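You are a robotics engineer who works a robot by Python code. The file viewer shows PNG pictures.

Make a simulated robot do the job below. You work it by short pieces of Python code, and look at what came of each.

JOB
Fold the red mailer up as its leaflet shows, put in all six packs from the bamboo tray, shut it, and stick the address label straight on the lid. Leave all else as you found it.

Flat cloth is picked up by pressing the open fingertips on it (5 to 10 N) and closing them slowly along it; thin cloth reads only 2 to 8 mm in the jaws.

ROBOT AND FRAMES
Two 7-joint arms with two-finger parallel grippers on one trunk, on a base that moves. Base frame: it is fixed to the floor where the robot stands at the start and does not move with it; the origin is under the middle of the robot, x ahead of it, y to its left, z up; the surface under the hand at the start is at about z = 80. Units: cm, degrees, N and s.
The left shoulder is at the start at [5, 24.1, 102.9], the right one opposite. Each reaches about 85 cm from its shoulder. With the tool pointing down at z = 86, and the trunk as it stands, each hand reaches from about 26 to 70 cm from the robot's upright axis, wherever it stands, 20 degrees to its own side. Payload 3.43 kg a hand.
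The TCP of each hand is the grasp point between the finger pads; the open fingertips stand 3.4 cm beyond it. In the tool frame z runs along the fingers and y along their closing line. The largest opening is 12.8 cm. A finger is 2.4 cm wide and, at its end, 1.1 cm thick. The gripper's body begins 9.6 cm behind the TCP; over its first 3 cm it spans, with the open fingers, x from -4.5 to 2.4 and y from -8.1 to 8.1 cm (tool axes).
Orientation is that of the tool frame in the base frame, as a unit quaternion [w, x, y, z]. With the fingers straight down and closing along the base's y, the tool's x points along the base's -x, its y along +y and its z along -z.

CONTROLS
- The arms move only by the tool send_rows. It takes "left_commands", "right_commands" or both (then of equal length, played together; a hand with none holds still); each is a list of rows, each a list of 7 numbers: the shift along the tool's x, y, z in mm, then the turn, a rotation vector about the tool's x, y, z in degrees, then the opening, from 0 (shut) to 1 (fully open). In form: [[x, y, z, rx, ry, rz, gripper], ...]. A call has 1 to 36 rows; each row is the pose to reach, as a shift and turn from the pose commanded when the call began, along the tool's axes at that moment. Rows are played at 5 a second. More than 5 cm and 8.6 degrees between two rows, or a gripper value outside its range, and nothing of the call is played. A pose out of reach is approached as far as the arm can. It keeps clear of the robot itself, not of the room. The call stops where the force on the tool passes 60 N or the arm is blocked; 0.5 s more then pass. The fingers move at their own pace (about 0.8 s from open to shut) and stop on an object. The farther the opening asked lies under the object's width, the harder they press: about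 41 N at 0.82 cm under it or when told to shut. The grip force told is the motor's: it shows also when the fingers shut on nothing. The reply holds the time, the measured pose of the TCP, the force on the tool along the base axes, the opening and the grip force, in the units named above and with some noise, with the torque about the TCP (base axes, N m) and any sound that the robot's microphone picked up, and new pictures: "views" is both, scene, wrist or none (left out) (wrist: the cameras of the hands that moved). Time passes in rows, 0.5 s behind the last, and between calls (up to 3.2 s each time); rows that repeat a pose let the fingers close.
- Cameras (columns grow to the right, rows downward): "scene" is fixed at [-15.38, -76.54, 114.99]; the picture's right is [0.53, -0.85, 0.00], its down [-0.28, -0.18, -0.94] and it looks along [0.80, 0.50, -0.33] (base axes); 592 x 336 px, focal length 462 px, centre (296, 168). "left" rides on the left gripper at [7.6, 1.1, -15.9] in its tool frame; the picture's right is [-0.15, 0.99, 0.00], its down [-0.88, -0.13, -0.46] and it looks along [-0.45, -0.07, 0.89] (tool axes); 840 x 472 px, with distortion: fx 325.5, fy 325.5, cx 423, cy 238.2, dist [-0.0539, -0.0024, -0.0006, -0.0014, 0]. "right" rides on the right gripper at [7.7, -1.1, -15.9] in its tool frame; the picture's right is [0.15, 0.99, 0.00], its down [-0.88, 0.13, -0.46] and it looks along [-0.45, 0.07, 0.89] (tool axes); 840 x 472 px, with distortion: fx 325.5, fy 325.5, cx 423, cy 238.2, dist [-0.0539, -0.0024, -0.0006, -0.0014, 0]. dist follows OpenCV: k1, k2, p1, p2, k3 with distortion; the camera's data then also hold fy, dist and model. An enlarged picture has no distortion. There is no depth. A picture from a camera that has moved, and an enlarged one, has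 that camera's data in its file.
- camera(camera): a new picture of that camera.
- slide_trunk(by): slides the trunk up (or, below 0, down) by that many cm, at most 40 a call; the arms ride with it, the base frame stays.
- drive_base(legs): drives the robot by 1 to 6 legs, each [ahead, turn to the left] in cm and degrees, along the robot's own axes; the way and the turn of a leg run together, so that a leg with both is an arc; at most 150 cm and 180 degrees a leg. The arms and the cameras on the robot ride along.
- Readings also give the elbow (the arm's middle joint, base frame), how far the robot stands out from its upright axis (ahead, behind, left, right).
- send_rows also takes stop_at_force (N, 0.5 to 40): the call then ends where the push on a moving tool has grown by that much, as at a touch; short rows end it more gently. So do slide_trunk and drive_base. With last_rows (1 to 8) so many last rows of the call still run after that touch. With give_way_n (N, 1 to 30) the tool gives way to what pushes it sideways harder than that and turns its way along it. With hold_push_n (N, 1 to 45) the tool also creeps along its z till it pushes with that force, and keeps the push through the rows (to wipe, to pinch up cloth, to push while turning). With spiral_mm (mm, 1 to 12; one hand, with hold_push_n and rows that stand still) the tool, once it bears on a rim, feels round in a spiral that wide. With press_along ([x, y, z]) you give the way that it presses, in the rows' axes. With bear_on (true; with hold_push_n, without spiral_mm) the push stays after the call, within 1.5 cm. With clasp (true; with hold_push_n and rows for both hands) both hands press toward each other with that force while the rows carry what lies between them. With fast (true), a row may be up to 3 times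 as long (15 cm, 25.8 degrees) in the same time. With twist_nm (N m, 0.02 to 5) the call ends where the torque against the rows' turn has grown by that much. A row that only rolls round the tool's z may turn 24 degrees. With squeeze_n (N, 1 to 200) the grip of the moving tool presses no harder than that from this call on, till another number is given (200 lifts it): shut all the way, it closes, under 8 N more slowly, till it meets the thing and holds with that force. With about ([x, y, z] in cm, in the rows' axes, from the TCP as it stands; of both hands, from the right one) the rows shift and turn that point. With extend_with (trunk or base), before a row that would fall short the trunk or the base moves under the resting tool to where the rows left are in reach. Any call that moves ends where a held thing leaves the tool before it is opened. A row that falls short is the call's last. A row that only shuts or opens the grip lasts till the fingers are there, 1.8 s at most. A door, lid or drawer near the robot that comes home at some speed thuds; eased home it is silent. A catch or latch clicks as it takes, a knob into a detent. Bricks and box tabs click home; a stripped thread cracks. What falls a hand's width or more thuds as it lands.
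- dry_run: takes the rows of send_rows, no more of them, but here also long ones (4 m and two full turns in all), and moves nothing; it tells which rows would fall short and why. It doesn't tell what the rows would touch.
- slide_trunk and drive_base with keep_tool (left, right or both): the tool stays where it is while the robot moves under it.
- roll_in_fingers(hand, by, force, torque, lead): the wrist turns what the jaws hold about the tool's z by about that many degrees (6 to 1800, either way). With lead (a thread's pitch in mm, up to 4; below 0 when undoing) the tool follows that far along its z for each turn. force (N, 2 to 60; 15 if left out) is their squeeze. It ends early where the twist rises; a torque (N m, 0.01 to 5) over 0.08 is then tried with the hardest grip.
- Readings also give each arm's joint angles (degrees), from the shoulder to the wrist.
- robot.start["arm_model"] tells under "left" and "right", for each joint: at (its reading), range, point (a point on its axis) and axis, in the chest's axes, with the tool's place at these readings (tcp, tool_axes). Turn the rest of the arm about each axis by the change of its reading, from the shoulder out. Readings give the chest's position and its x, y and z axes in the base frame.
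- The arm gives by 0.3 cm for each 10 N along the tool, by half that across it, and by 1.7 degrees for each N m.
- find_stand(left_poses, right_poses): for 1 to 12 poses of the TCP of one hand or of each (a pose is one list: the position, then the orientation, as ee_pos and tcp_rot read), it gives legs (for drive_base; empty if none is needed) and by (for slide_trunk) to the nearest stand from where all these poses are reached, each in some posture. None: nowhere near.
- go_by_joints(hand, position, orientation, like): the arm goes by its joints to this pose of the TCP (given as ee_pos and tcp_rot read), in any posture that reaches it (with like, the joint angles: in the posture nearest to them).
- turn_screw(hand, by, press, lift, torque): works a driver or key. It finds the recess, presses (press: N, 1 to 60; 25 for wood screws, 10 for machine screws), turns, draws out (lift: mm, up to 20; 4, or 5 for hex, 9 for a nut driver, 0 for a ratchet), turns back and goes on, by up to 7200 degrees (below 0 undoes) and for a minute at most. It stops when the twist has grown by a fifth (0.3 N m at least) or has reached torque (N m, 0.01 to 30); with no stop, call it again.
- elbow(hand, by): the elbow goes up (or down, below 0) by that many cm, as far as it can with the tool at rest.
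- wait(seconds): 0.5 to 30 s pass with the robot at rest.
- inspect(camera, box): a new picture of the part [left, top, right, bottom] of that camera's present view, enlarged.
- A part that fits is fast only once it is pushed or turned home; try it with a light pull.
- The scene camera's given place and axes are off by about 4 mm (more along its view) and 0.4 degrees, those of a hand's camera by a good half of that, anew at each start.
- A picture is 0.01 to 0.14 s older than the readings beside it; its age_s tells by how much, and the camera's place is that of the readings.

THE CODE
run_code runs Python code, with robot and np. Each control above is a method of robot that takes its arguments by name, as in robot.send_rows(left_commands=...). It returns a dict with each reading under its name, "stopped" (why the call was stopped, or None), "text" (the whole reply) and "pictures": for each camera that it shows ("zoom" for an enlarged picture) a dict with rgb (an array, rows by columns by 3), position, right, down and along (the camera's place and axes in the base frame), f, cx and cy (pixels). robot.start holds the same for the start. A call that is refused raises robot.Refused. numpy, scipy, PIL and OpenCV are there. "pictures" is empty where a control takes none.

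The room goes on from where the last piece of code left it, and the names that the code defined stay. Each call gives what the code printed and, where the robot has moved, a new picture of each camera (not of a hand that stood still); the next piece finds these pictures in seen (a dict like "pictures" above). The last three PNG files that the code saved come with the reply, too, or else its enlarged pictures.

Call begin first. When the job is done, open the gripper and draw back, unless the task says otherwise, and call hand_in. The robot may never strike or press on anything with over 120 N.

Request:
begin()

```text
The code runs in /workdir/runs/start0.
clock: 0.0
left_ee_pos: [36.05, 39.93, 102.61]
left_tcp_rot: [-0.001, 0.0, 1.0, 0.0]
left_force: [-0.3, 0.1, 0.2]
left_wrist_torque: [-0.02, 0.0, -0.01]
left_width: 12.8
left_finger_force: 0.0
left_joint angles: [-4.3, 123.2, 23.5, 100.7, 126.4, -99.1, 22.0]
left_elbow: [8.12, 49.74, 120.05]
right_ee_pos: [37.14, 3.4, 102.4]
right_tcp_rot: [0.0, 0.0, 1.0, 0.001]
right_force: [0.2, -0.5, -0.5]
right_wrist_torque: [-0.04, 0.01, -0.02]
right_width: 12.8
right_finger_force: 0.0
right_joint angles: [109.4, 3.2, -69.2, 83.5, -71.7, 112.7, -92.3]
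right_elbow: [34.1, -23.76, 113.69]
trunk travel left (down, up): [-20.0, 20.1]
robot x, y, heading: [0.1, 0.21, 0.3]
stands out: [41.7, 28.0, 56.8, 30.2]
chest position: [0.0, -0.06, 102.88]
chest axes: [[1.0, 0.0, 0.0], [0.0, 1.0, 0.0], [0.0, 0.0, 1.0]]
at 0 s; pictures: scene, right, left
```

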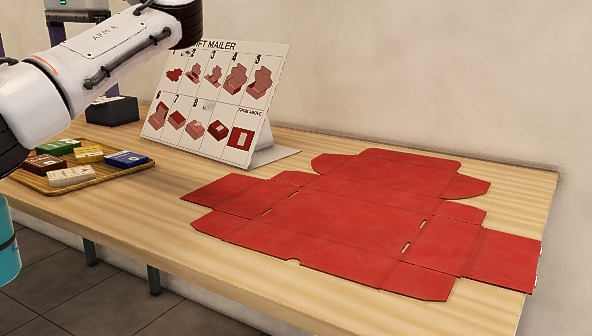

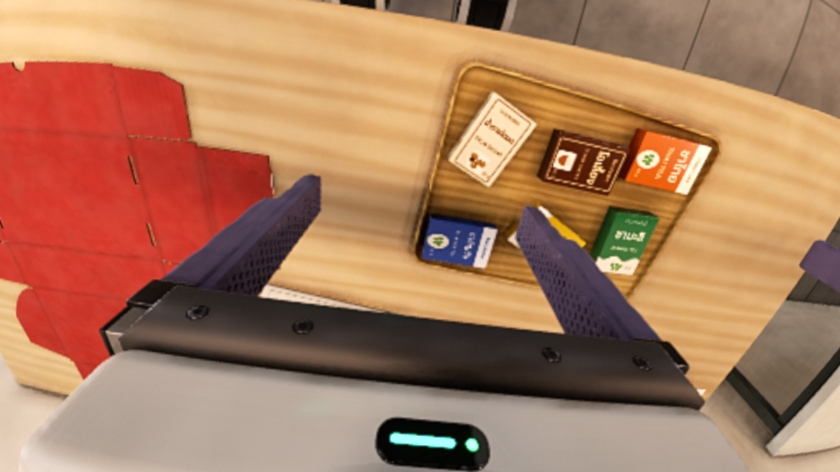

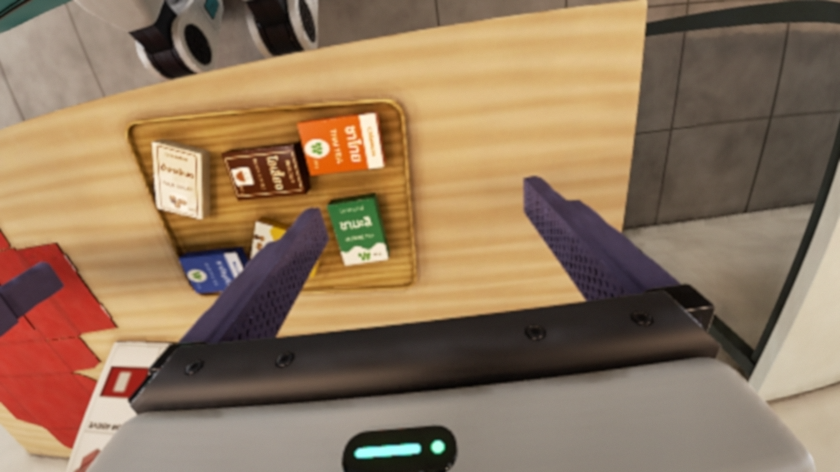

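```python
import json
from PIL import Image
print({k:(v if k not in('pictures','text') else '') for k,v in robot.start.items()})
for k,p in robot.start['pictures'].items(): print(k,{a:b for a,b in p.items() if a!='rgb'})
r=robot.inspect(camera='scene',box=[130,30,300,175]); Image.fromarray(r['pictures']['zoom']['rgb']).save('a.png')
print(r['text'], r['pictures']['zoom']['rgb'].shape)
r=robot.inspect(camera='scene',box=[170,130,560,320]); Image.fromarray(r['pictures']['zoom']['rgb']).save('b.png')
r=robot.inspect(camera='scene',box=[0,60,200,210]); Image.fromarray(r['pictures']['zoom']['rgb']).save('c.png')
```

```text
{'stopped': None, 'text': '', 'clock': 0.0, 'left_ee_pos': [36.05, 39.93, 102.61], 'left_tcp_rot': [-0.001, 0.0, 1.0, 0.0], 'left_force': [-0.3, 0.1, 0.2], 'left_wrist_torque': [-0.02, 0.0, -0.01], 'left_width': 12.8, 'left_finger_force': 0.0, 'left_joint angles': [-4.3, 123.2, 23.5, 100.7, 126.4, -99.1, 22.0], 'left_elbow': [8.12, 49.74, 120.05], 'right_ee_pos': [37.14, 3.4, 102.4], 'right_tcp_rot': [0.0, 0.0, 1.0, 0.001], 'right_force': [0.2, -0.5, -0.5], 'right_wrist_torque': [-0.04, 0.01, -0.02], 'right_width': 12.8, 'right_finger_force': 0.0, 'right_joint angles': [109.4, 3.2, -69.2, 83.5, -71.7, 112.7, -92.3], 'right_elbow': [34.1, -23.76, 113.69], 'trunk travel left (down, up)': [-20.0, 20.1], 'robot x, y, heading': [0.1, 0.21, 0.3], 'stands out': [41.7, 28.0, 56.8, 30.2], 'chest position': [0.0, -0.06, 102.88], 'chest axes': [[1.0, 0.0, 0.0], [0.0, 1.0, 0.0], [0.0, 0.0, 1.0]], 'pictures': '', 'arm_model': {'left': {'at': [-4.32, 123.24, 23.55, 100.69, 126.44, -99.09, 22.03], 'range': [[-66.0, 170.0], [-23.0, 147.0], [-147.0, 147.0], [2.0, 144.0], [-164.0, 164.0], [-115.0, 115.0], [-172.0, 172.0]], 'point': [[5.0, 17.67, 0.0], [5.0, 24.11, 0.0], [5.38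, 31.89, 5.08], [8.16, 49.6, 17.47], [17.38, 47.61, 20.16], [36.05, 40.06, 23.39], [36.05, 40.05, 17.89]], 'axis': [[0.0, -1.0, 0.0], [0.9972, 0.0, -0.0754], [-0.0413, -0.8364, -0.5466], [0.3405, 0.5026, -0.7947], [-0.9154, 0.3703, -0.158], [-0.3751, -0.927, 0.0005], [0.0002, 0.0004, 1.0]], 'slides': [False, False, False, False, False, False, False], 'tcp': [36.05, 40.05, -0.21], 'tool_axes': [[-1.0, 0.0, 0.0002], [0.0, 1.0, -0.0004], [-0.0002, -0.0004, -1.0]]}, 'right': {'at': [109.38, 3.18, -69.22, 83.53, -71.71, 112.69, -92.31], 'range': [[-66.0, 170.0], [-23.0, 147.0], [-147.0, 147.0], [2.0, 144.0], [-164.0, 164.0], [-115.0, 115.0], [-172.0, 172.0]], 'point': [[5.0, -17.68, 0.0], [5.0, -24.12, 0.0], [13.76, -24.63, 3.08], [34.06, -23.97, 10.98], [36.31, -15.45, 15.27], [37.08, 3.35, 23.17], [37.08, 3.35, 17.67]], 'axis': [[0.0, -1.0, 0.0], [0.3319, 0.0, -0.9433], [0.9419, -0.0556, 0.3314], [-0.3289, -0.3543, 0.8754], [0.0378, 0.9213, 0.3871], [-0.9992, 0.0411, -0.0002], [0.0003, 0.0014, -1.0]], 'slides': [False, False, False, False, False, False, False], 'tcp': [37.09, 3.38, -0.43], 'tool_axes': [[-1.0, 0.0009, -0.0003], [0.0009, 1.0, 0.0014], [0.0003, 0.0014, -1.0]]}}}
scene {'position': array([-15.38, -76.54, 114.99]), 'right': array([ 0.5345, -0.8452,  0.    ]), 'down': array([-0.2829, -0.1789, -0.9423]), 'along': array([ 0.7964,  0.5037, -0.3347]), 'f': 461.6, 'cx': 296.0, 'cy': 168.0, 'age_s': 0.107}
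right {'position': array([ 29.41,   2.16, 118.27]), 'right': array([-0.1454,  0.9893,  0.0027]), 'down': array([0.8803, 0.128 , 0.4569]), 'along': array([ 0.4516,  0.0688, -0.8895]), 'f': 325.5, 'cx': 423.0, 'cy': 238.2, 'fy': 325.5, 'dist': array([-0.0539, -0.0024, -0.0006, -0.0014,  0.    ]), 'model': 'radial', 'age_s': 0.044}
left {'position': array([ 28.52,  41.2 , 118.54]), 'right': array([ 1.463e-01,  9.892e-01, -5.000e-04]), 'down': array([ 0.8803, -0.1299,  0.4562]), 'along': array([ 0.4512, -0.0672, -0.8899]), 'f': 325.5, 'cx': 423.0, 'cy': 238.2, 'fy': 325.5, 'dist': array([-0.0539, -0.0024, -0.0006, -0.0014,  0.    ]), 'model': 'radial', 'age_s': 0.015}
2.32 times; it has an f, cx and cy of its own (336, 592, 3)
at 0 s; pictures: a.png, b.png, c.png
```

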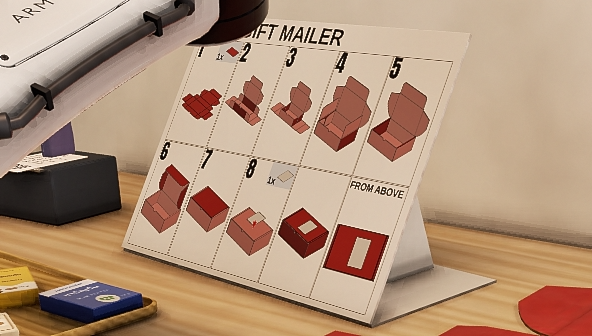

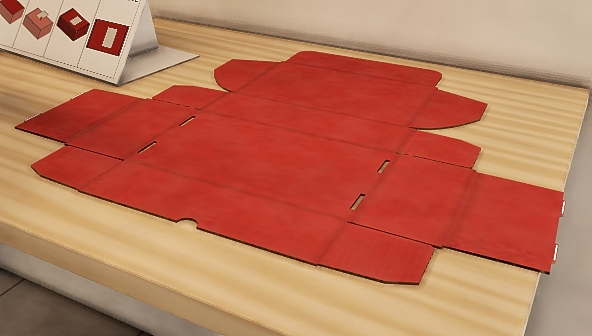

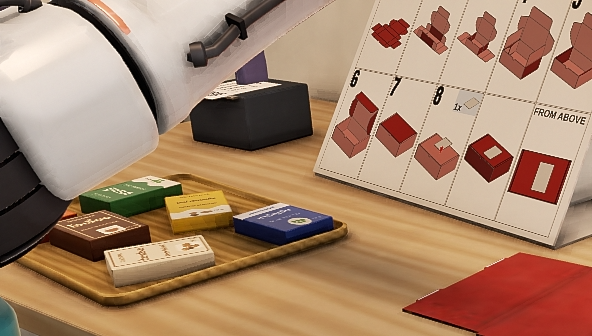

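```python
def zoom(cam,box,name=None):
    r=robot.inspect(camera=cam,box=[float(b) for b in box]); p=r['pictures']['zoom']
    if name: Image.fromarray(p['rgb']).save(name)
    return p
def montage(ims,name,cols=2):
    h=max(i.shape[0] for i in ims); w=max(i.shape[1] for i in ims)
    rows=(len(ims)+cols-1)//cols
    M=np.zeros((h*rows,w*cols,3),np.uint8)
    for k,i in enumerate(ims): M[(k//cols)*h:(k//cols)*h+i.shape[0],(k%cols)*w:(k%cols)*w+i.shape[1]]=i
    Image.fromarray(M).save(name)
ims=[zoom('scene',b)['rgb'] for b in ([155,45,225,100],[205,45,285,105],[140,90,215,145],[195,100,270,160])]
montage(ims,'a.png')
```

```text
at 0 s; pictures: a.png
```

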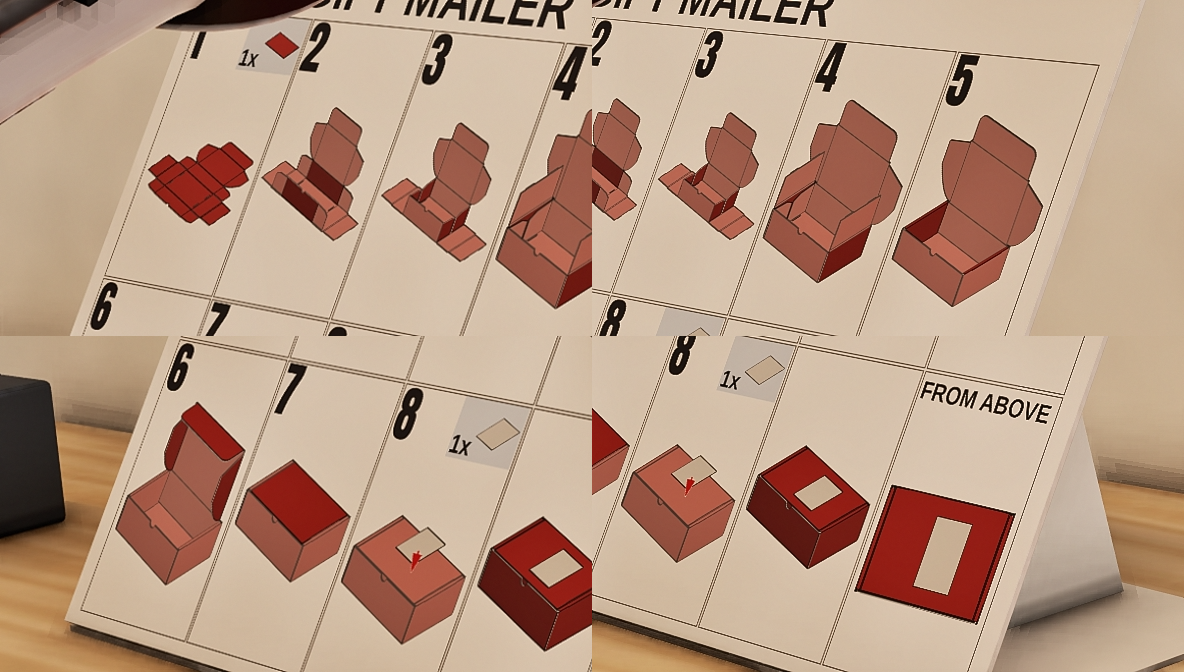

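```python
import cv2, time
from scipy.spatial.transform import Rotation as Rot, Slerp
from PIL import ImageDraw
np.set_printoptions(precision=2,suppress=True,linewidth=150)
def w2p(p,X):
    X=np.asarray(X,float); d=X-np.asarray(p['position'])
    z=d@np.asarray(p['along']); x=(d@np.asarray(p['right']))/z; y=(d@np.asarray(p['down']))/z
    bad=z<=0
    if 'dist' in p and p['dist'] is not None:
        k1,k2,p1,p2,k3=p['dist']; r2=x*x+y*y
        bad=bad|(r2>3.5)
        rad=1+k1*r2+k2*r2**2+k3*r2**3
        x,y=x*rad+2*p1*x*y+p2*(r2+2*x*x), y*rad+p1*(r2+2*y*y)+2*p2*x*y
    u=p['cx']+p['f']*x; v=p['cy']+p.get('fy',p['f'])*y
    u=np.where(bad,-1e4,u); v=np.where(bad,-1e4,v)
    return np.stack([u,v],-1)
def ray(p,u,v):
    x=(u-p['cx'])/p['f']; y=(v-p['cy'])/p.get('fy',p['f'])
    if 'dist' in p and p['dist'] is not None:
        k1,k2,p1,p2,k3=p['dist']; x0,y0=x,y
        for _ in range(30):
            r2=x*x+y*y; rad=1+k1*r2+k2*r2**2+k3*r2**3
            x,y=(x0-(2*p1*x*y+p2*(r2+2*x*x)))/rad,(y0-(p1*(r2+2*y*y)+2*p2*x*y))/rad
    d=np.asarray(p['along'])+x*np.asarray(p['right'])+y*np.asarray(p['down'])
    return np.asarray(p['position'],float),d/np.linalg.norm(d)
def p2w(p,u,v,z=80.):
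    o,d=ray(p,u,v); return o+d*(z-o[2])/d[2]
def tri(obs):
    A=np.zeros((3,3)); b=np.zeros(3); R=[]
    for p,u,v in obs:
        o,d=ray(p,u,v); M=np.eye(3)-np.outer(d,d); A+=M; b+=M@o; R.append((o,M))
    X=np.linalg.solve(A,b); return X,[float(np.linalg.norm(M@(X-o))) for o,M in R]
def topdown(p,xr,yr,z=80.,s=12,grid=5,name=None):
    # picture: up = +x, left = +y
    xs=np.arange(xr[1],xr[0],-1/s); ys=np.arange(yr[1],yr[0],-1/s)
    X,Y=np.meshgrid(xs,ys,indexing='ij'); P=np.stack([X,Y,np.full_like(X,z)],-1)
    uv=w2p(p,P).astype(np.float32)-0.5
    im=cv2.remap(p['rgb'],uv[...,0],uv[...,1],cv2.INTER_CUBIC)
    if grid:
        ov=im.copy()
        for x in range(int(np.ceil(xr[0]/grid))*grid,int(xr[1])+1,grid):
            r=int(round((xr[1]-x)*s)); cv2.line(ov,(0,r),(im.shape[1],r),(0,255,255),1)
        for y in range(int(np.ceil(yr[0]/grid))*grid,int(yr[1])+1,grid):
            c=int(round((yr[1]-y)*s)); cv2.line(ov,(c,0),(c,im.shape[0]),(0,255,255),1)
        im=cv2.addWeighted(im,0.72,ov,0.28,0)
        for x in range(int(np.ceil(xr[0]/grid))*grid,int(xr[1])+1,grid):
            cv2.putText(im,str(x),(2,int((xr[1]-x)*s)-2),0,0.4,(0,0,255),1)
        for y in range(int(np.ceil(yr[0]/grid))*grid,int(yr[1])+1,grid):
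            cv2.putText(im,str(y),(int((yr[1]-y)*s)+2,12),0,0.4,(0,0,255),1)
    if name: Image.fromarray(im).save(name)
    return im
S0=robot.start['pictures']
topdown(S0['scene'],(15,90),(-80,40),s=9,name='a.png')
topdown(S0['right'],(15,90),(-80,40),s=9,name='b.png')
topdown(S0['left'],(15,90),(-40,80),s=9,name='c.png')
```

```text
at 0 s; pictures: a.png, b.png, c.png
```

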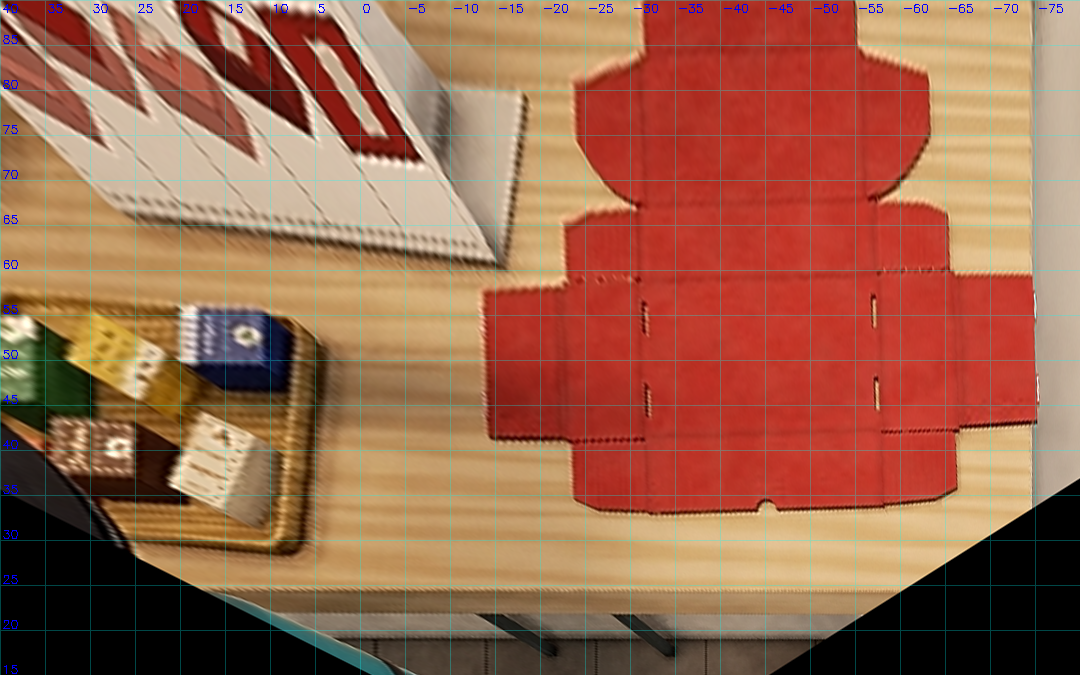

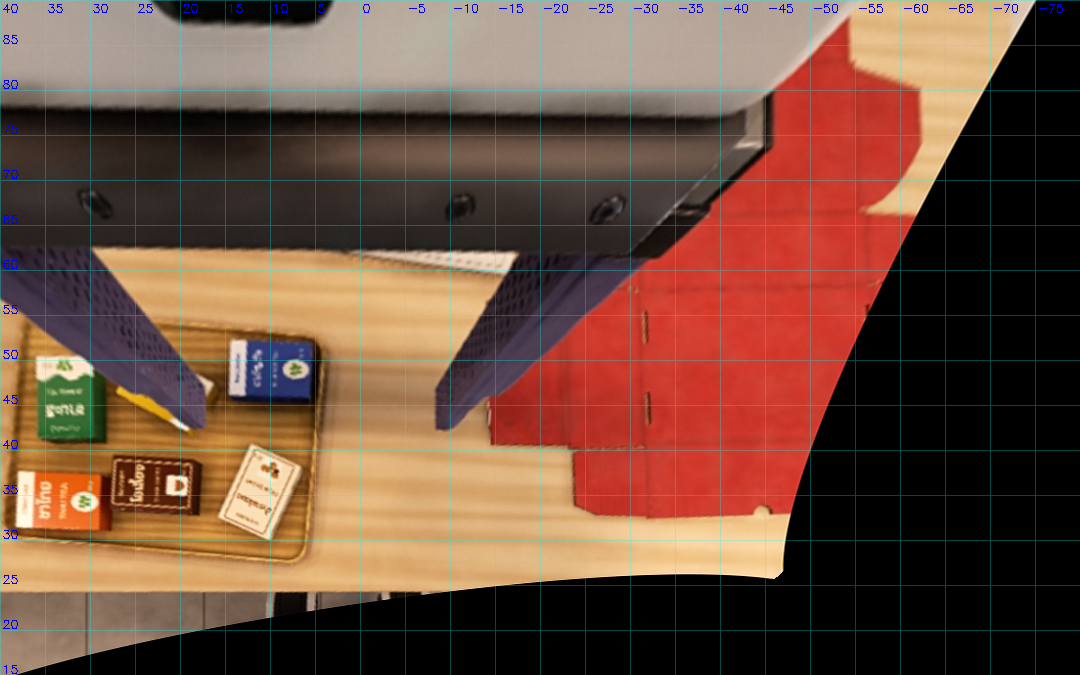

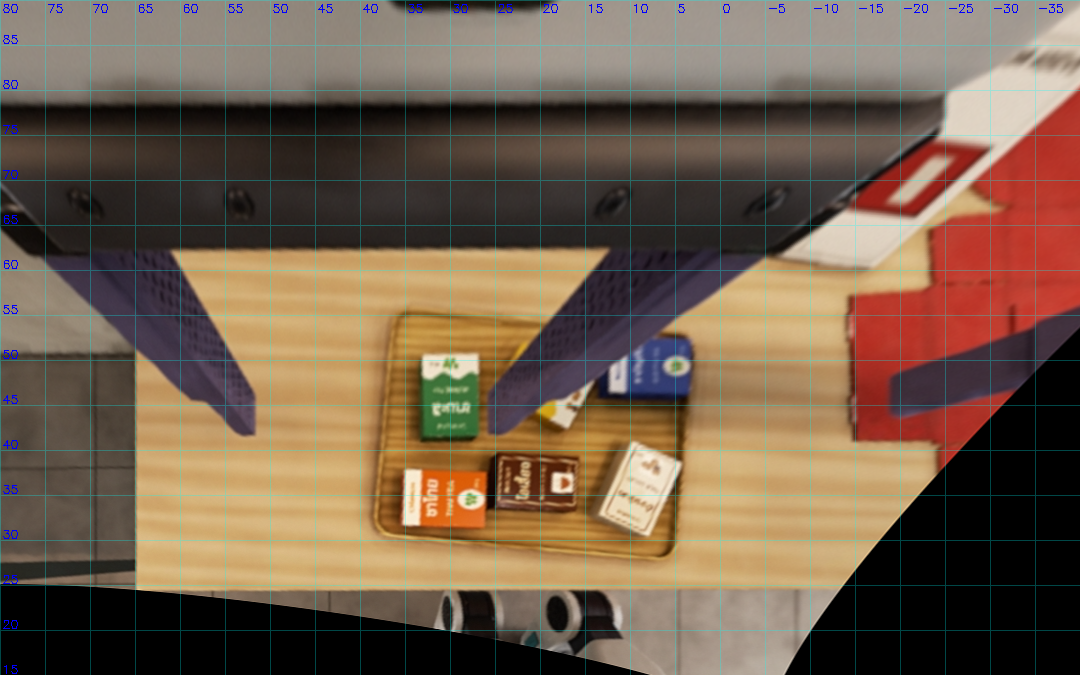

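```python
def q2R(q): return Rot.from_quat([q[1],q[2],q[3],q[0]])
def R2q(R): q=R.as_quat(); return [float(q[3]),float(q[0]),float(q[1]),float(q[2])]
def unit(v): v=np.asarray(v,float); return v/np.linalg.norm(v)
def Rzy(z,y):
    z=unit(z); y=np.asarray(y,float); y=unit(y-z*(y@z)); return Rot.from_matrix(np.stack([np.cross(y,z),y,z],1))
DOWN=Rzy([0,0,-1],[0,1,0])
def Rx(a): return Rot.from_euler('x',a,degrees=True)
def Ry(a): return Rot.from_euler('y',a,degrees=True)
def Rz(a): return Rot.from_euler('z',a,degrees=True)
HN={'L':'left','R':'right'}
last=dict(robot.start)
cmd={}
def meas(h,r=None):
    r=r or last; return np.array(r[HN[h]+'_ee_pos'],float),q2R(r[HN[h]+'_tcp_rot'])
def sync(hs='LR'):
    for h in hs:
        p,R=meas(h); g=cmd[h][2] if h in cmd else 1.0
        cmd[h]=(p,R,g)
sync()
def upd(r):
    for k,v in r.items():
        if k!='pictures': last[k]=v
    return r
def st(hs='LR'):
    for h in hs:
        n=HN[h]; p,R=meas(h); M=R.as_matrix()
        print(h,'p',p,'z',M[:,2],'y',M[:,1],'F',last[n+'_force'],'T',last[n+'_wrist_torque'],'w',last[n+'_width'],'g',last[n+'_finger_force'],'J',last[n+'_joint angles'],'el',last[n+'_elbow'])
def interp(h,wps,step,astep):
    out=[]; p0,R0,g0=cmd[h]
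    for w in wps:
        p1=p0 if w[0] is None else np.asarray(w[0],float); R1=R0 if len(w)<2 or w[1] is None else w[1]; g1=g0 if len(w)<3 or w[2] is None else w[2]
        rv=(R0.inv()*R1).as_rotvec(); n=max(1,int(np.ceil(max(np.linalg.norm(p1-p0)/step,np.degrees(np.linalg.norm(rv))/astep)-1e-6)))
        for i in range(1,n+1): out.append((p0+(p1-p0)*i/n,R0*Rot.from_rotvec(rv*i/n),g1))
        p0,R0,g0=p1,R1,g1
    return out
def torows(h,poses):
    p0,R0,_=cmd[h]
    return [[float(x) for x in list(R0.inv().apply(p-p0)*10)+list((R0.inv()*R).as_rotvec(degrees=True))+[min(1,max(0,g))]] for p,R,g in poses]
def say(r):
    t=r['text']; keep=[l for l in t.split('\n') if not any(l.startswith(k) for k in ('left_','right_','clock','trunk travel','robot x','stands out','chest'))]
    s=' | '.join(k for k in keep if k.strip())
    if s: print('>>',s)
def mv(L=None,R=None,step=3.,astep=7.,views='none',quiet=False,**kw):
    P={}
    if L is not None: P['L']=interp('L',L,step,astep)
    if R is not None: P['R']=interp('R',R,step,astep)
    n=max(len(v) for v in P.values())
    for h in P: P[h]+= [P[h][-1]]*(n-len(P[h]))
    i=0
    while i<n:
        a={HN[h]+'_commands':torows(h,P[h][i:i+36]) for h in P}
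        r=upd(robot.send_rows(views=views,**a,**kw))
        for h in P: cmd[h]=P[h][min(n,i+36)-1]
        if not quiet or r['stopped']: say(r)
        if r['stopped'] or 'hold_push_n' in kw or 'give_way_n' in kw:
            sync(''.join(P))
            if r['stopped']: print('STOPPED',r['stopped']); return r
        else:
            for h in P:
                e=np.linalg.norm(meas(h)[0]-cmd[h][0]); ea=np.degrees((meas(h)[1].inv()*cmd[h][1]).magnitude())
                if e>1.0 or ea>4: print('WARN off',h,round(e,2),round(ea,1))
        i+=36
    return r
def dry(L=None,R=None,step=8,astep=20):
    P={}
    if L is not None: P['L']=interp('L',L,step,astep)
    if R is not None: P['R']=interp('R',R,step,astep)
    n=max(len(v) for v in P.values())
    for h in P: P[h]+= [P[h][-1]]*(n-len(P[h]))
    r=robot.dry_run(**{HN[h]+'_commands':torows(h,P[h]) for h in P}); print('dry',n,r['text']); return r
def cam(c,name=None):
    p=robot.camera(camera=c)['pictures'][c]
    if name: Image.fromarray(p['rgb']).save(name)
    return p
Rl=Ry(-35)*DOWN
print(Rl.as_matrix())
dry(L=[([45,42,108],Rl)])
r=mv(L=[([45,42,108],Rl)]); print(r['text']); st()
```

```text
[[-0.82  0.    0.57]
 [ 0.    1.    0.  ]
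 [-0.57  0.   -0.82]]
dry 2 every row is in reach
>> left joints allow a turn about the tool's z of: [190.0, -170.0]
clock: 1.7
left_ee_pos: [44.9, 42.08, 107.98]
left_tcp_rot: [0.303, 0.0, 0.953, 0.0]
left_force: [-1.1, 0.7, 0.4]
left_wrist_torque: [0.02, -0.04, 0.03]
left_width: 12.8
left_finger_force: 0.1
left_joint angles: [5.5, 112.9, 24.6, 105.2, 107.6, -78.3, 23.9]
left_elbow: [5.88, 52.36, 115.67]
right_ee_pos: [37.14, 3.39, 102.4]
right_tcp_rot: [0.0, 0.001, 1.0, 0.001]
right_force: [-0.5, 0.8, -0.1]
right_wrist_torque: [-0.03, 0.03, 0.01]
right_width: 12.8
right_finger_force: 0.1
right_joint angles: [109.4, 3.2, -69.2, 83.5, -71.7, 112.7, -92.3]
right_elbow: [34.03, -23.81, 113.71]
left joints allow a turn about the tool's z of: [190.0, -170.0]
trunk travel left (down, up): [-20.0, 20.1]
robot x, y, heading: [0.1, 0.21, 0.3]
stands out: [48.0, 28.0, 59.3, 30.2]
chest position: [0.0, -0.06, 102.87]
chest axes: [[1.0, 0.0, 0.0], [0.0, 1.0, 0.0], [0.0, 0.0, 1.0]]
L p [ 44.9   42.08 107.98] z [ 0.58  0.   -0.82] y [0. 1. 0.] F [-1.1, 0.7, 0.4] T [0.02, -0.04, 0.03] w 12.8 g 0.1 J [5.5, 112.9, 24.6, 105.2, 107.6, -78.3, 23.9] el [5.88, 52.36, 115.67]
R p [ 37.14   3.39 102.4 ] z [ 0.  0. -1.] y [0. 1. 0.] F [-0.5, 0.8, -0.1] T [-0.03, 0.03, 0.01] w 12.8 g 0.1 J [109.4, 3.2, -69.2, 83.5, -71.7, 112.7, -92.3] el [34.03, -23.81, 113.71]
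at 2 s; pictures: scene, left
```

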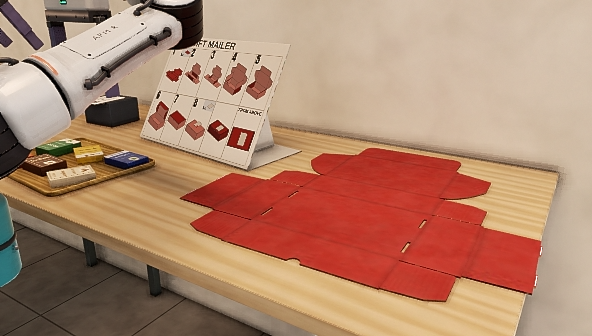

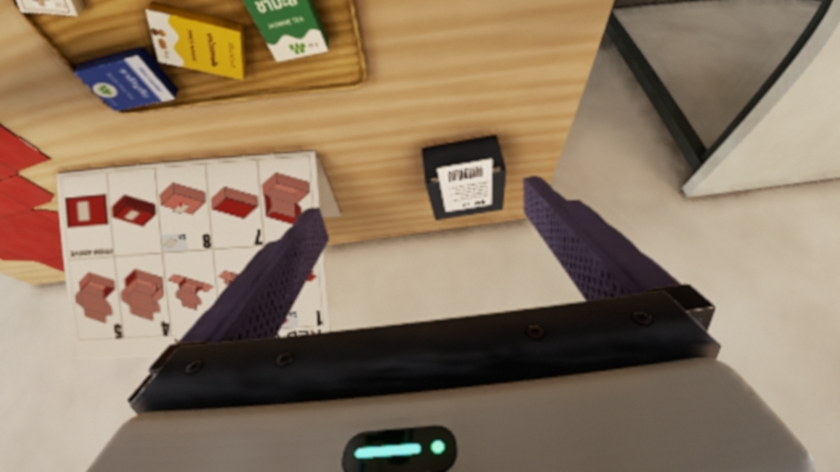

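```python
pl1=zoom('left',[400,120,540,235]); 
ps=zoom('scene',[70,80,150,135])
montage([pl1['rgb'][::-1,::-1],ps['rgb']],'a.png')
Rr=Ry(-45)*DOWN
r=mv(R=[([48,5,100],Rr)],quiet=True)
p=zoom('right',[200,30,640,280]); Image.fromarray(p['rgb'][::-1,::-1]).save('b.png')
```

```text
at 4 s; pictures: scene, right, a.png, b.png
```

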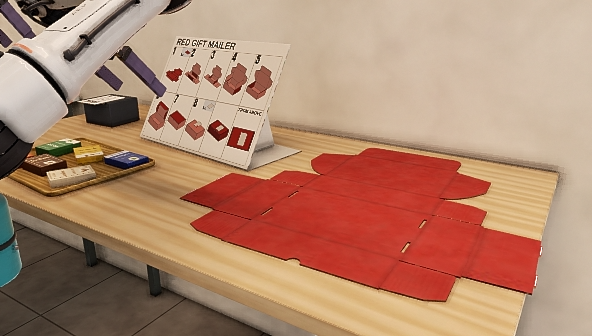

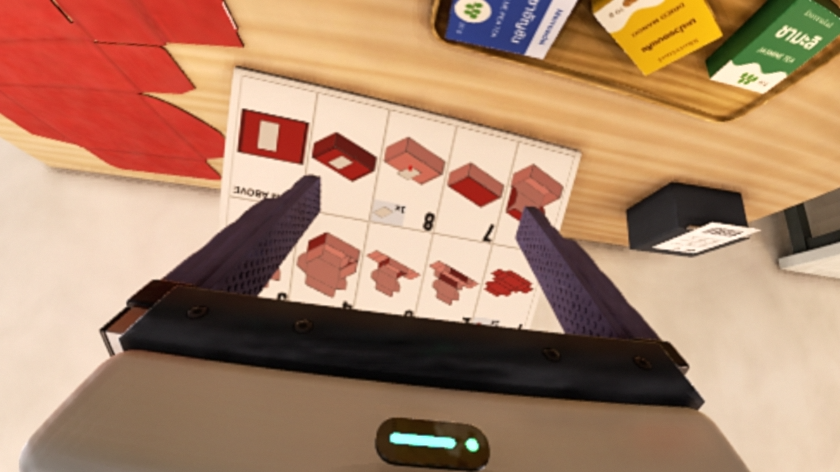

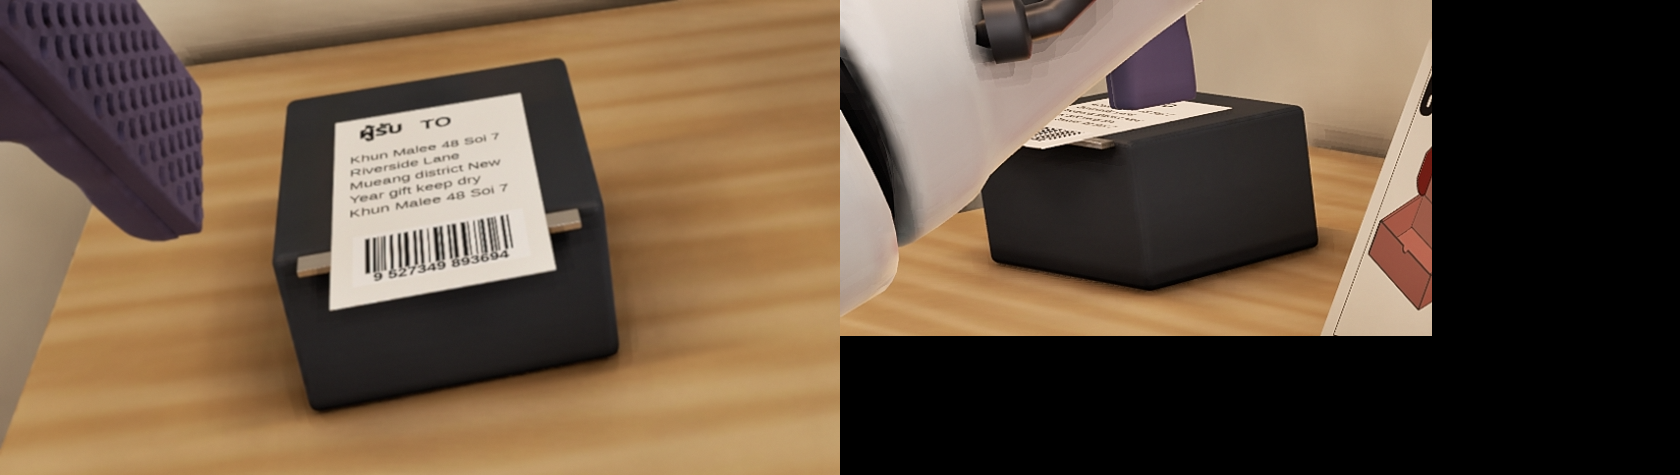

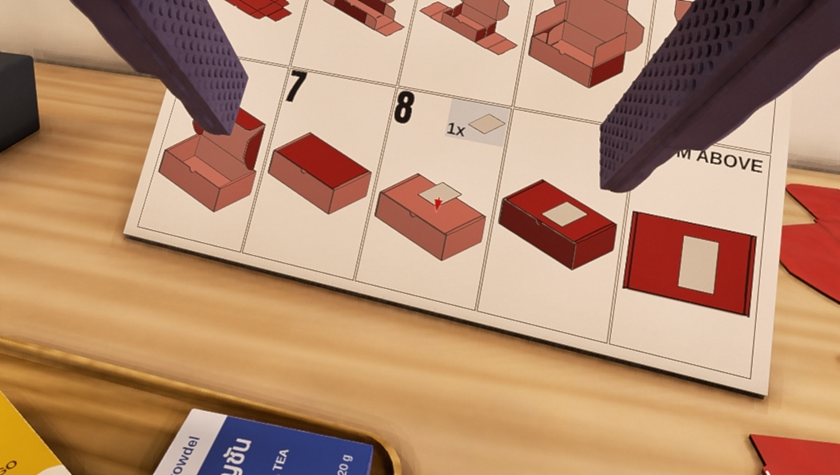

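```python
Rr=Ry(-68)*DOWN
r=mv(R=[([44,5,104],Rr)],quiet=True)
p=cam('right')
pz=zoom('right',[240,10,620,290]); Image.fromarray(pz['rgb'][::-1,::-1]).save('b.png'); st('R')
```

```text
R p [ 43.87   4.97 104.22] z [ 0.93  0.   -0.37] y [-0.  1.  0.] F [0.0, -0.5, 0.3] T [0.03, -0.03, 0.03] w 12.8 g 0.0 J [129.7, 1.0, -96.2, 117.3, -118.2, 97.2, -63.9] el [28.78, -22.56, 122.51]
at 5 s; pictures: scene, right, b.png
```

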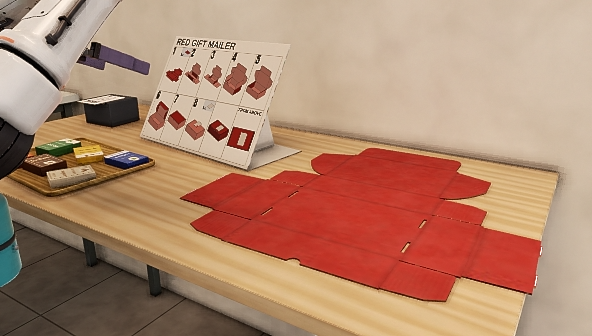

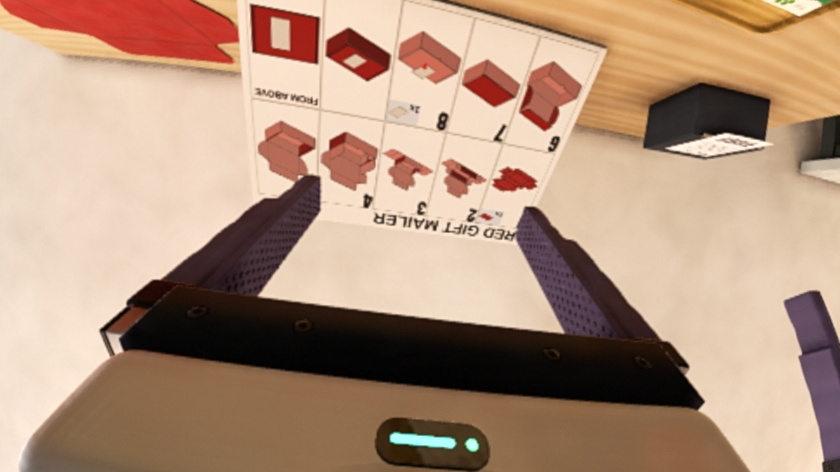

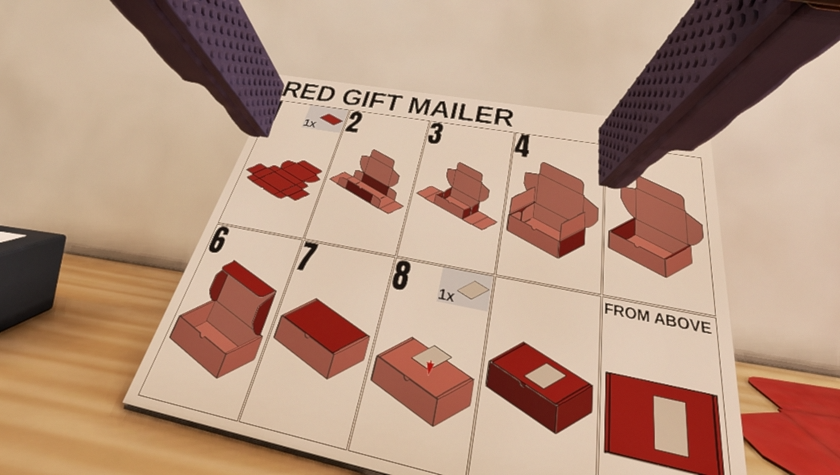

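```python
ims=[zoom('right',b)['rgb'][::-1,::-1] for b in ([375,135,505,208],[245,110,390,195],[470,50,600,135],[235,0,400,95])]
montage(ims,'a.png')
ps=zoom('scene',[215,110,265,160]); Image.fromarray(ps['rgb']).save('b.png')
```

```text
at 5 s; pictures: a.png, b.png
```

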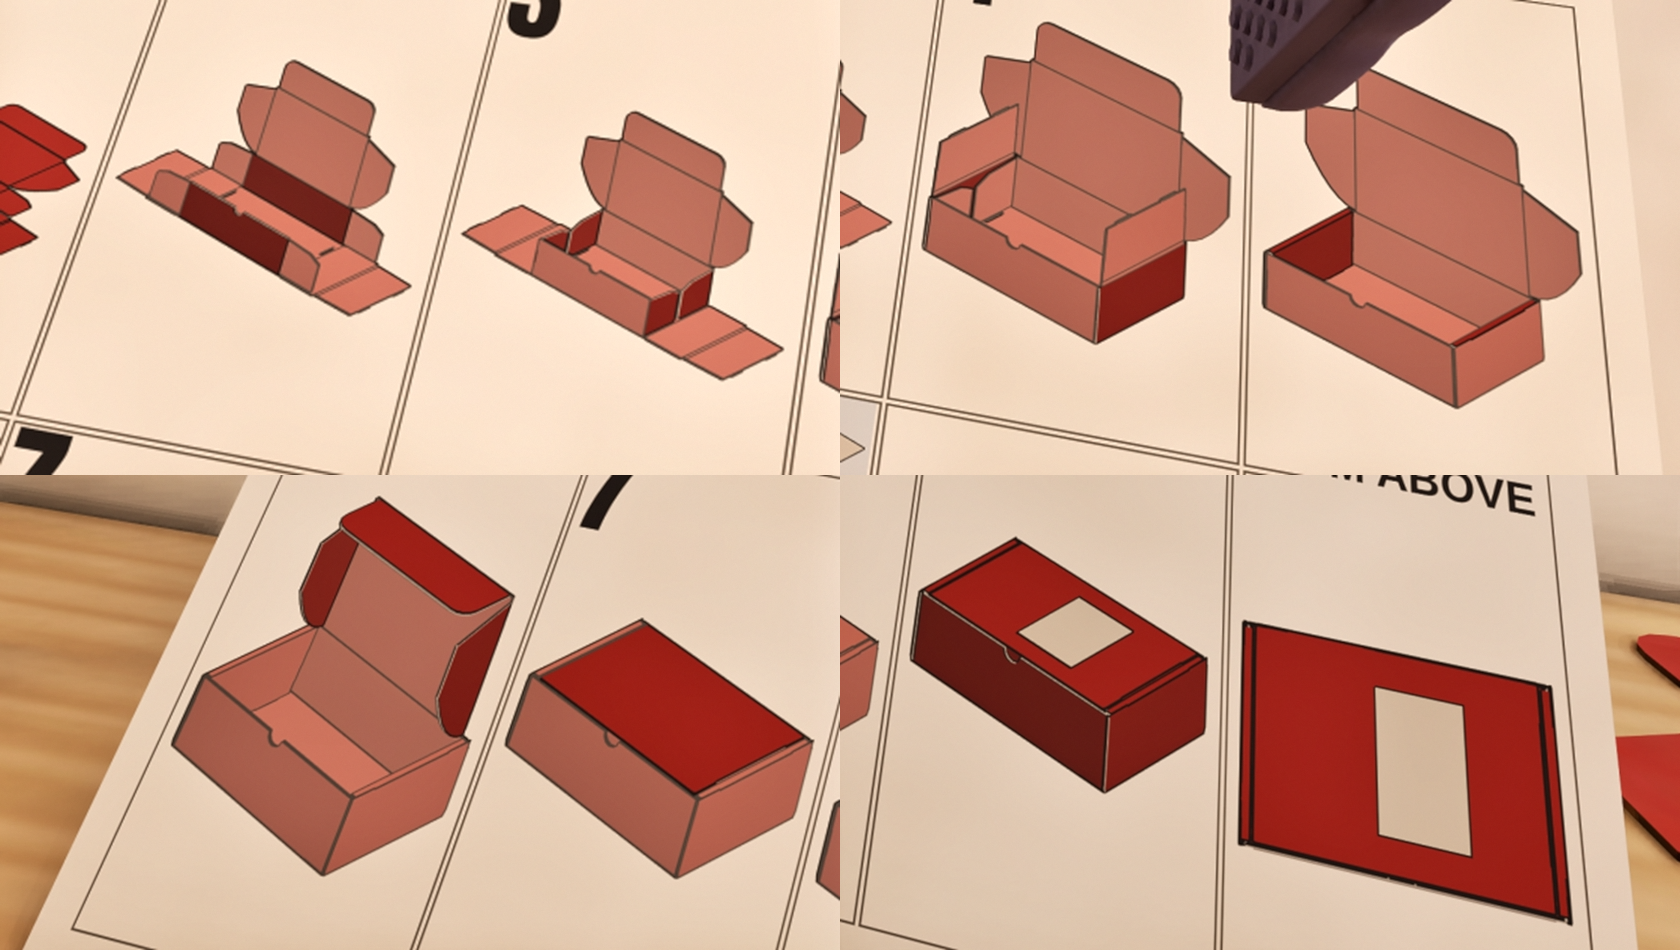

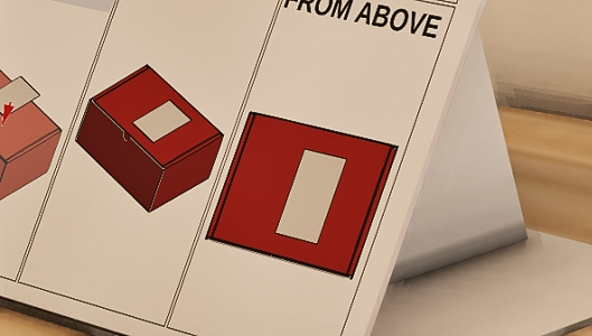

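```python
Hm=cv2.getPerspectiveTransform(np.float32([(1243,622),(1551,686),(1571,923),(1240,843)]),np.float32([(-13.3,8.7),(13.3,8.7),(13.3,-8.7),(-13.3,-8.7)]))
print(cv2.perspectiveTransform(np.float32([[(1375,686),(1464,705),(1472,857),(1378,835),(1402,881)]]),Hm))
r=mv(L=[([36,28,108],DOWN)],R=[([36,-20,108],DOWN)],quiet=True)
Rr=Rz(-100)*Ry(-30)*DOWN
dry(R=[([25,-55,108],Rr)])
r=mv(R=[([25,-55,108],Rr)],quiet=True); st()
```

```text
[[[-1.69  5.72]
  [ 5.85  5.72]
  [ 5.81 -5.69]
  [-1.79 -5.7 ]
  [ 0.05 -8.62]]]
dry 6 right hand would fall short: row 3, 4, 5, 6 (row 3: joint 1, 6 at its end (1 is at the shoulder); short by 2.0 cm and 5.0 degrees; another posture of the arm reaches the last pose; with extend_with the robot looks for a place from which the rows are in reach)
WARN off R 20.43 57.4
L p [ 36.16  28.27 108.02] z [ 0.  0. -1.] y [0. 1. 0.] F [0.2, 0.5, 0.7] T [0.02, 0.0, 0.01] w 12.8 g 0.2 J [-11.4, 137.5, 39.3, 99.2, 139.7, -98.4, 35.1] el [11.31, 44.05, 125.75]
R p [ 31.13 -35.51 108.07] z [ 0.08 -0.24 -0.97] y [ 0.69  0.71 -0.12] F [-0.1, 0.3, 0.6] T [-0.01, -0.03, -0.02] w 12.8 g 0.1 J [168.8, 58.6, -126.7, 112.0, -58.0, 115.6, -93.5] el [9.56, -49.78, 119.76]
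at 9 s; pictures: scene, right, left
```

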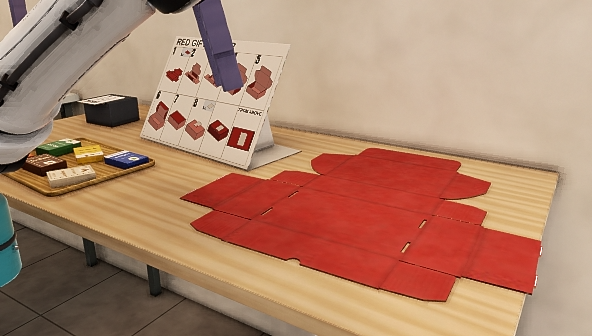

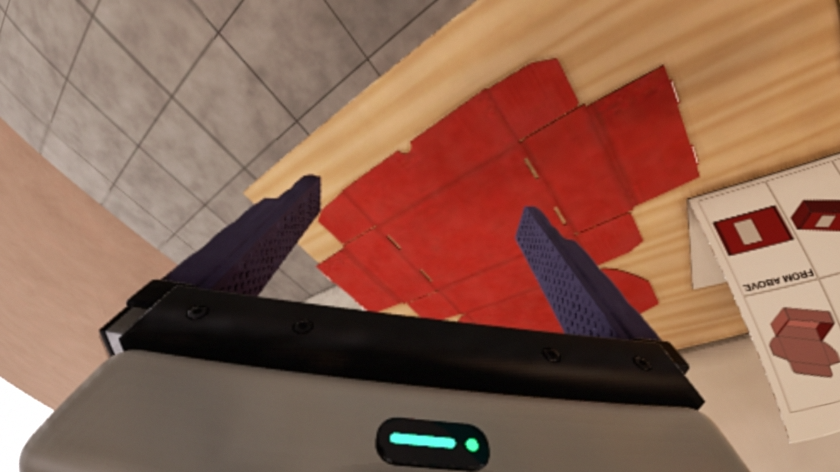

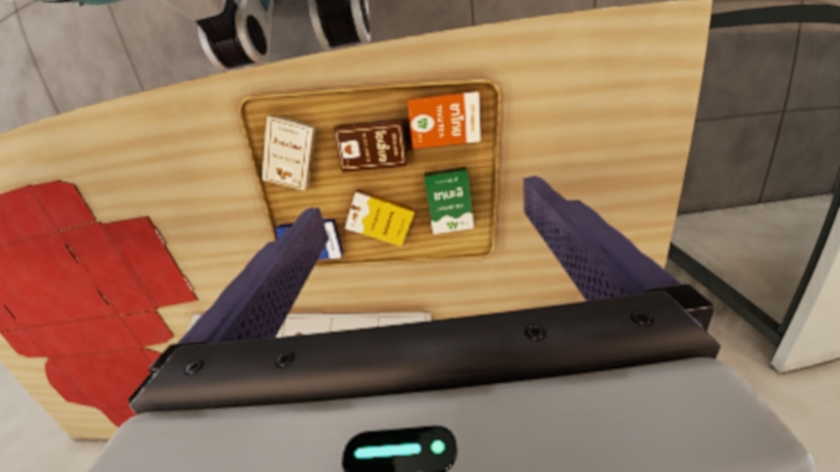

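```python
sync()
AM=robot.start['arm_model']
def chest():
    return np.array(last['chest position'],float),np.array(last['chest axes'],float).T
def fk_c(h,q):
    m=AM[HN[h]]; T=np.eye(4); pts=[]; axs=[]
    for i in range(7):
        a=unit(m['axis'][i]); p=np.array(m['point'][i],float)
        pts.append(T[:3,:3]@p+T[:3,3]); axs.append(T[:3,:3]@a)
        th=np.radians(q[i]-m['at'][i]); K=np.array([[0,-a[2],a[1]],[a[2],0,-a[0]],[-a[1],a[0],0]])
        Rm=np.eye(3)+np.sin(th)*K+(1-np.cos(th))*K@K
        A=np.eye(4); A[:3,:3]=Rm; A[:3,3]=p-Rm@p; T=T@A
    tcp=T[:3,:3]@np.array(m['tcp'])+T[:3,3]; Rm=T[:3,:3]@np.array(m['tool_axes']).T
    return tcp,Rm,np.array(pts),np.array(axs)
def fk(h,q,ch=None):
    c,C=ch or chest(); t,Rm,pts,axs=fk_c(h,q); return c+C@t,C@Rm,c+pts@C.T
for h in 'LR':
    t,Rm,pts=fk(h,last[HN[h]+'_joint angles']); print(t,meas(h)[0],pts[3],last[HN[h]+'_elbow'])
def ik(h,p,R,q0,ch=None,it=80,center=0.0):
    c,C=ch or chest(); pc=C.T@(np.asarray(p,float)-c); Rc=C.T@R.as_matrix()
    rg=np.array(AM[HN[h]]['range']); q=np.array(q0,float); mid=rg.mean(1); half=(rg[:,1]-rg[:,0])/2
    for k in range(it):
        t,Rm,pts,axs=fk_c(h,q)
        e=np.r_[pc-t,20*Rot.from_matrix(Rc@Rm.T).as_rotvec()]
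        J=np.vstack([np.cross(axs,t-pts).T,20*axs.T])
        Jp=J.T@np.linalg.inv(J@J.T+1.0*np.eye(6))
        dq=Jp@e
        if center and k<it-10:
            g=-center*((q-mid)/half)**5; dq+=(np.eye(7)-np.linalg.pinv(J)@J)@g
        elif np.linalg.norm(e)<0.02: break
        n=np.abs(dq).max()
        if n>0.3: dq*=0.3/n
        q=np.clip(q+np.degrees(dq),rg[:,0],rg[:,1])
    t,Rm,pts,axs=fk_c(h,q); err=np.linalg.norm(np.r_[pc-t,20*Rot.from_matrix(Rc@Rm.T).as_rotvec()])
    return q,err,np.min(np.minimum(q-rg[:,0],rg[:,1]-q))
def iks(h,p,R,n=25,ch=None):
    rg=np.array(AM[HN[h]]['range']); out=[]; rs=np.random.RandomState(0)
    for i in range(n):
        q,e,m=ik(h,p,R,rs.uniform(rg[:,0],rg[:,1]),ch,center=0.3)
        if e<0.2 and not any(np.abs(q-o[0]).max()<20 for o in out): out.append((q,m))
    out.sort(key=lambda o:-o[1])
    for q,m in out: print(h,np.round(q),'margin',round(m),'elbow',fk(h,q,ch)[2][3])
    return out
iks('R',[45,-10,90],DOWN); print(); iks('L',[45,10,90],DOWN);
```

```text
[ 36.11  28.22 108.13] [ 36.16  28.27 108.02] [ 11.22  44.06 125.79] [11.31, 44.05, 125.75]
[ 31.08 -35.53 108.06] [ 31.13 -35.51 108.07] [  9.59 -49.8  119.82] [9.56, -49.78, 119.76]
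R [ 112.   28.  -99.   96.  -70.   89. -113.] margin 26 elbow [ 31.4  -36.81 113.3 ]
R [110.  28. -96.  96. 108. -91.  67.] margin 24 elbow [ 31.73 -36.96 112.24]

L [ 112.   28.  -99.   96.  -70.   89. -113.] margin 26 elbow [ 31.36  36.78 113.28]
L [110.  28. -96.  96. 108. -91.  67.] margin 24 elbow [ 31.69  36.92 112.21]
at 9 s; pictures: none, as the robot has not moved
```

```python
def gj(h,p,R,like=None):
    a=dict(hand=HN[h],position=[float(x) for x in p],orientation=R2q(R))
    if like is not None: a['like']=[float(x) for x in like]
    r=upd(robot.go_by_joints(**a)); say(r); sync(h); return r
o=iks('R',[42,-16,104],DOWN); oL=iks('L',[42,16,104],DOWN)
qR,e,m=ik('R',[42,-16,104],DOWN,[112,28,-99,96,-70,89,-113],center=0.3); print(qR,e,m)
gj('R',[42,-16,104],DOWN,qR); st()
```

```text
R [ 130.   34.  -99.   92.  -56.  103. -121.] margin 12 elbow [ 25.59 -40.   119.93]
R [ 128.   35.  -96.   92.  122. -104.   60.] margin 11 elbow [ 26.06 -40.1  119.25]
L [ 130.   34.  -99.   92.  -56.  103. -121.] margin 12 elbow [ 25.54  39.95 119.9 ]
L [ 128.   35.  -96.   92.  122. -104.   60.] margin 11 elbow [ 26.02  40.05 119.22]
[ 130.36   34.27  -99.16   92.05  -56.16  102.67 -121.1 ] 6.502863268498998e-14 12.326686691831071
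L p [ 36.14  28.25 108.05] z [ 0. -0. -1.] y [0. 1. 0.] F [-1.0, -1.2, -0.1] T [-0.01, 0.01, -0.02] w 12.8 g 0.0 J [-11.4, 137.5, 39.4, 99.2, 139.8, -98.5, 35.1] el [11.31, 44.05, 125.75]
R p [ 42.03 -15.8  104.08] z [ 0.  0. -1.] y [0. 1. 0.] F [-0.4, -0.7, 0.1] T [-0.05, 0.0, -0.04] w 12.8 g 0.0 J [130.5, 34.2, -99.3, 91.9, -56.0, 102.6, -121.1] el [25.59, -39.92, 120.02]
at 11 s; pictures: scene, right
```

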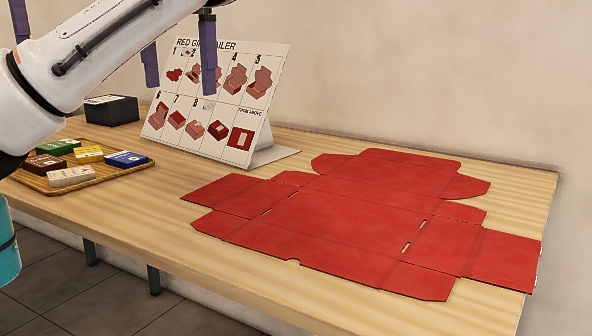

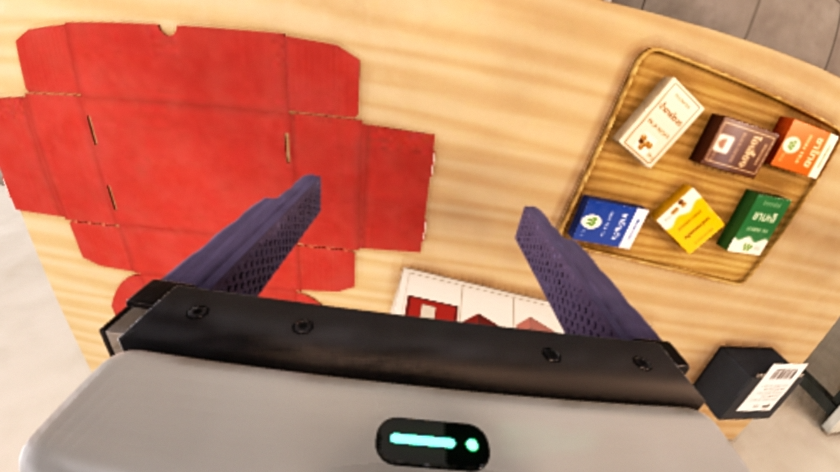

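```python
def trunk(by,**k):
    r=upd(robot.slide_trunk(by=by,**k)); say(r); sync(); return r
trunk(12)
qL,e,m=ik('L',[42,16,116],DOWN,[130,34,-99,92,-56,103,-121],center=0.3); print(qL,e,m)
try: gj('L',[42,16,116],DOWN,qL)
except robot.Refused as ex: print(ex)
st(); print(last['stands out'],last['chest position'])
```

```text
[ 130.46   34.33  -99.13   92.15  -56.08  102.72 -121.03] 3.569377995525384e-14 12.281773849301146
it found no way there; nothing moved
L p [ 36.07  28.28 120.05] z [ 0.  0. -1.] y [0. 1. 0.] F [0.1, 0.6, 0.5] T [-0.01, 0.0, 0.04] w 12.8 g 0.1 J [-11.5, 137.4, 39.3, 99.3, 139.7, -98.4, 35.1] el [11.35, 44.18, 137.63]
R p [ 42.1  -16.04 115.83] z [ 0.  0. -1.] y [0. 1. 0.] F [0.0, -0.1, -0.1] T [0.0, 0.0, -0.01] w 12.8 g 0.2 J [129.7, 34.4, -98.4, 92.0, -56.6, 103.1, -120.8] el [25.48, -39.84, 131.65]
[46.7, 28.0, 51.7, 46.5] [0.07, 0.04, 114.83]
at 13 s; pictures: scene, right, left
```

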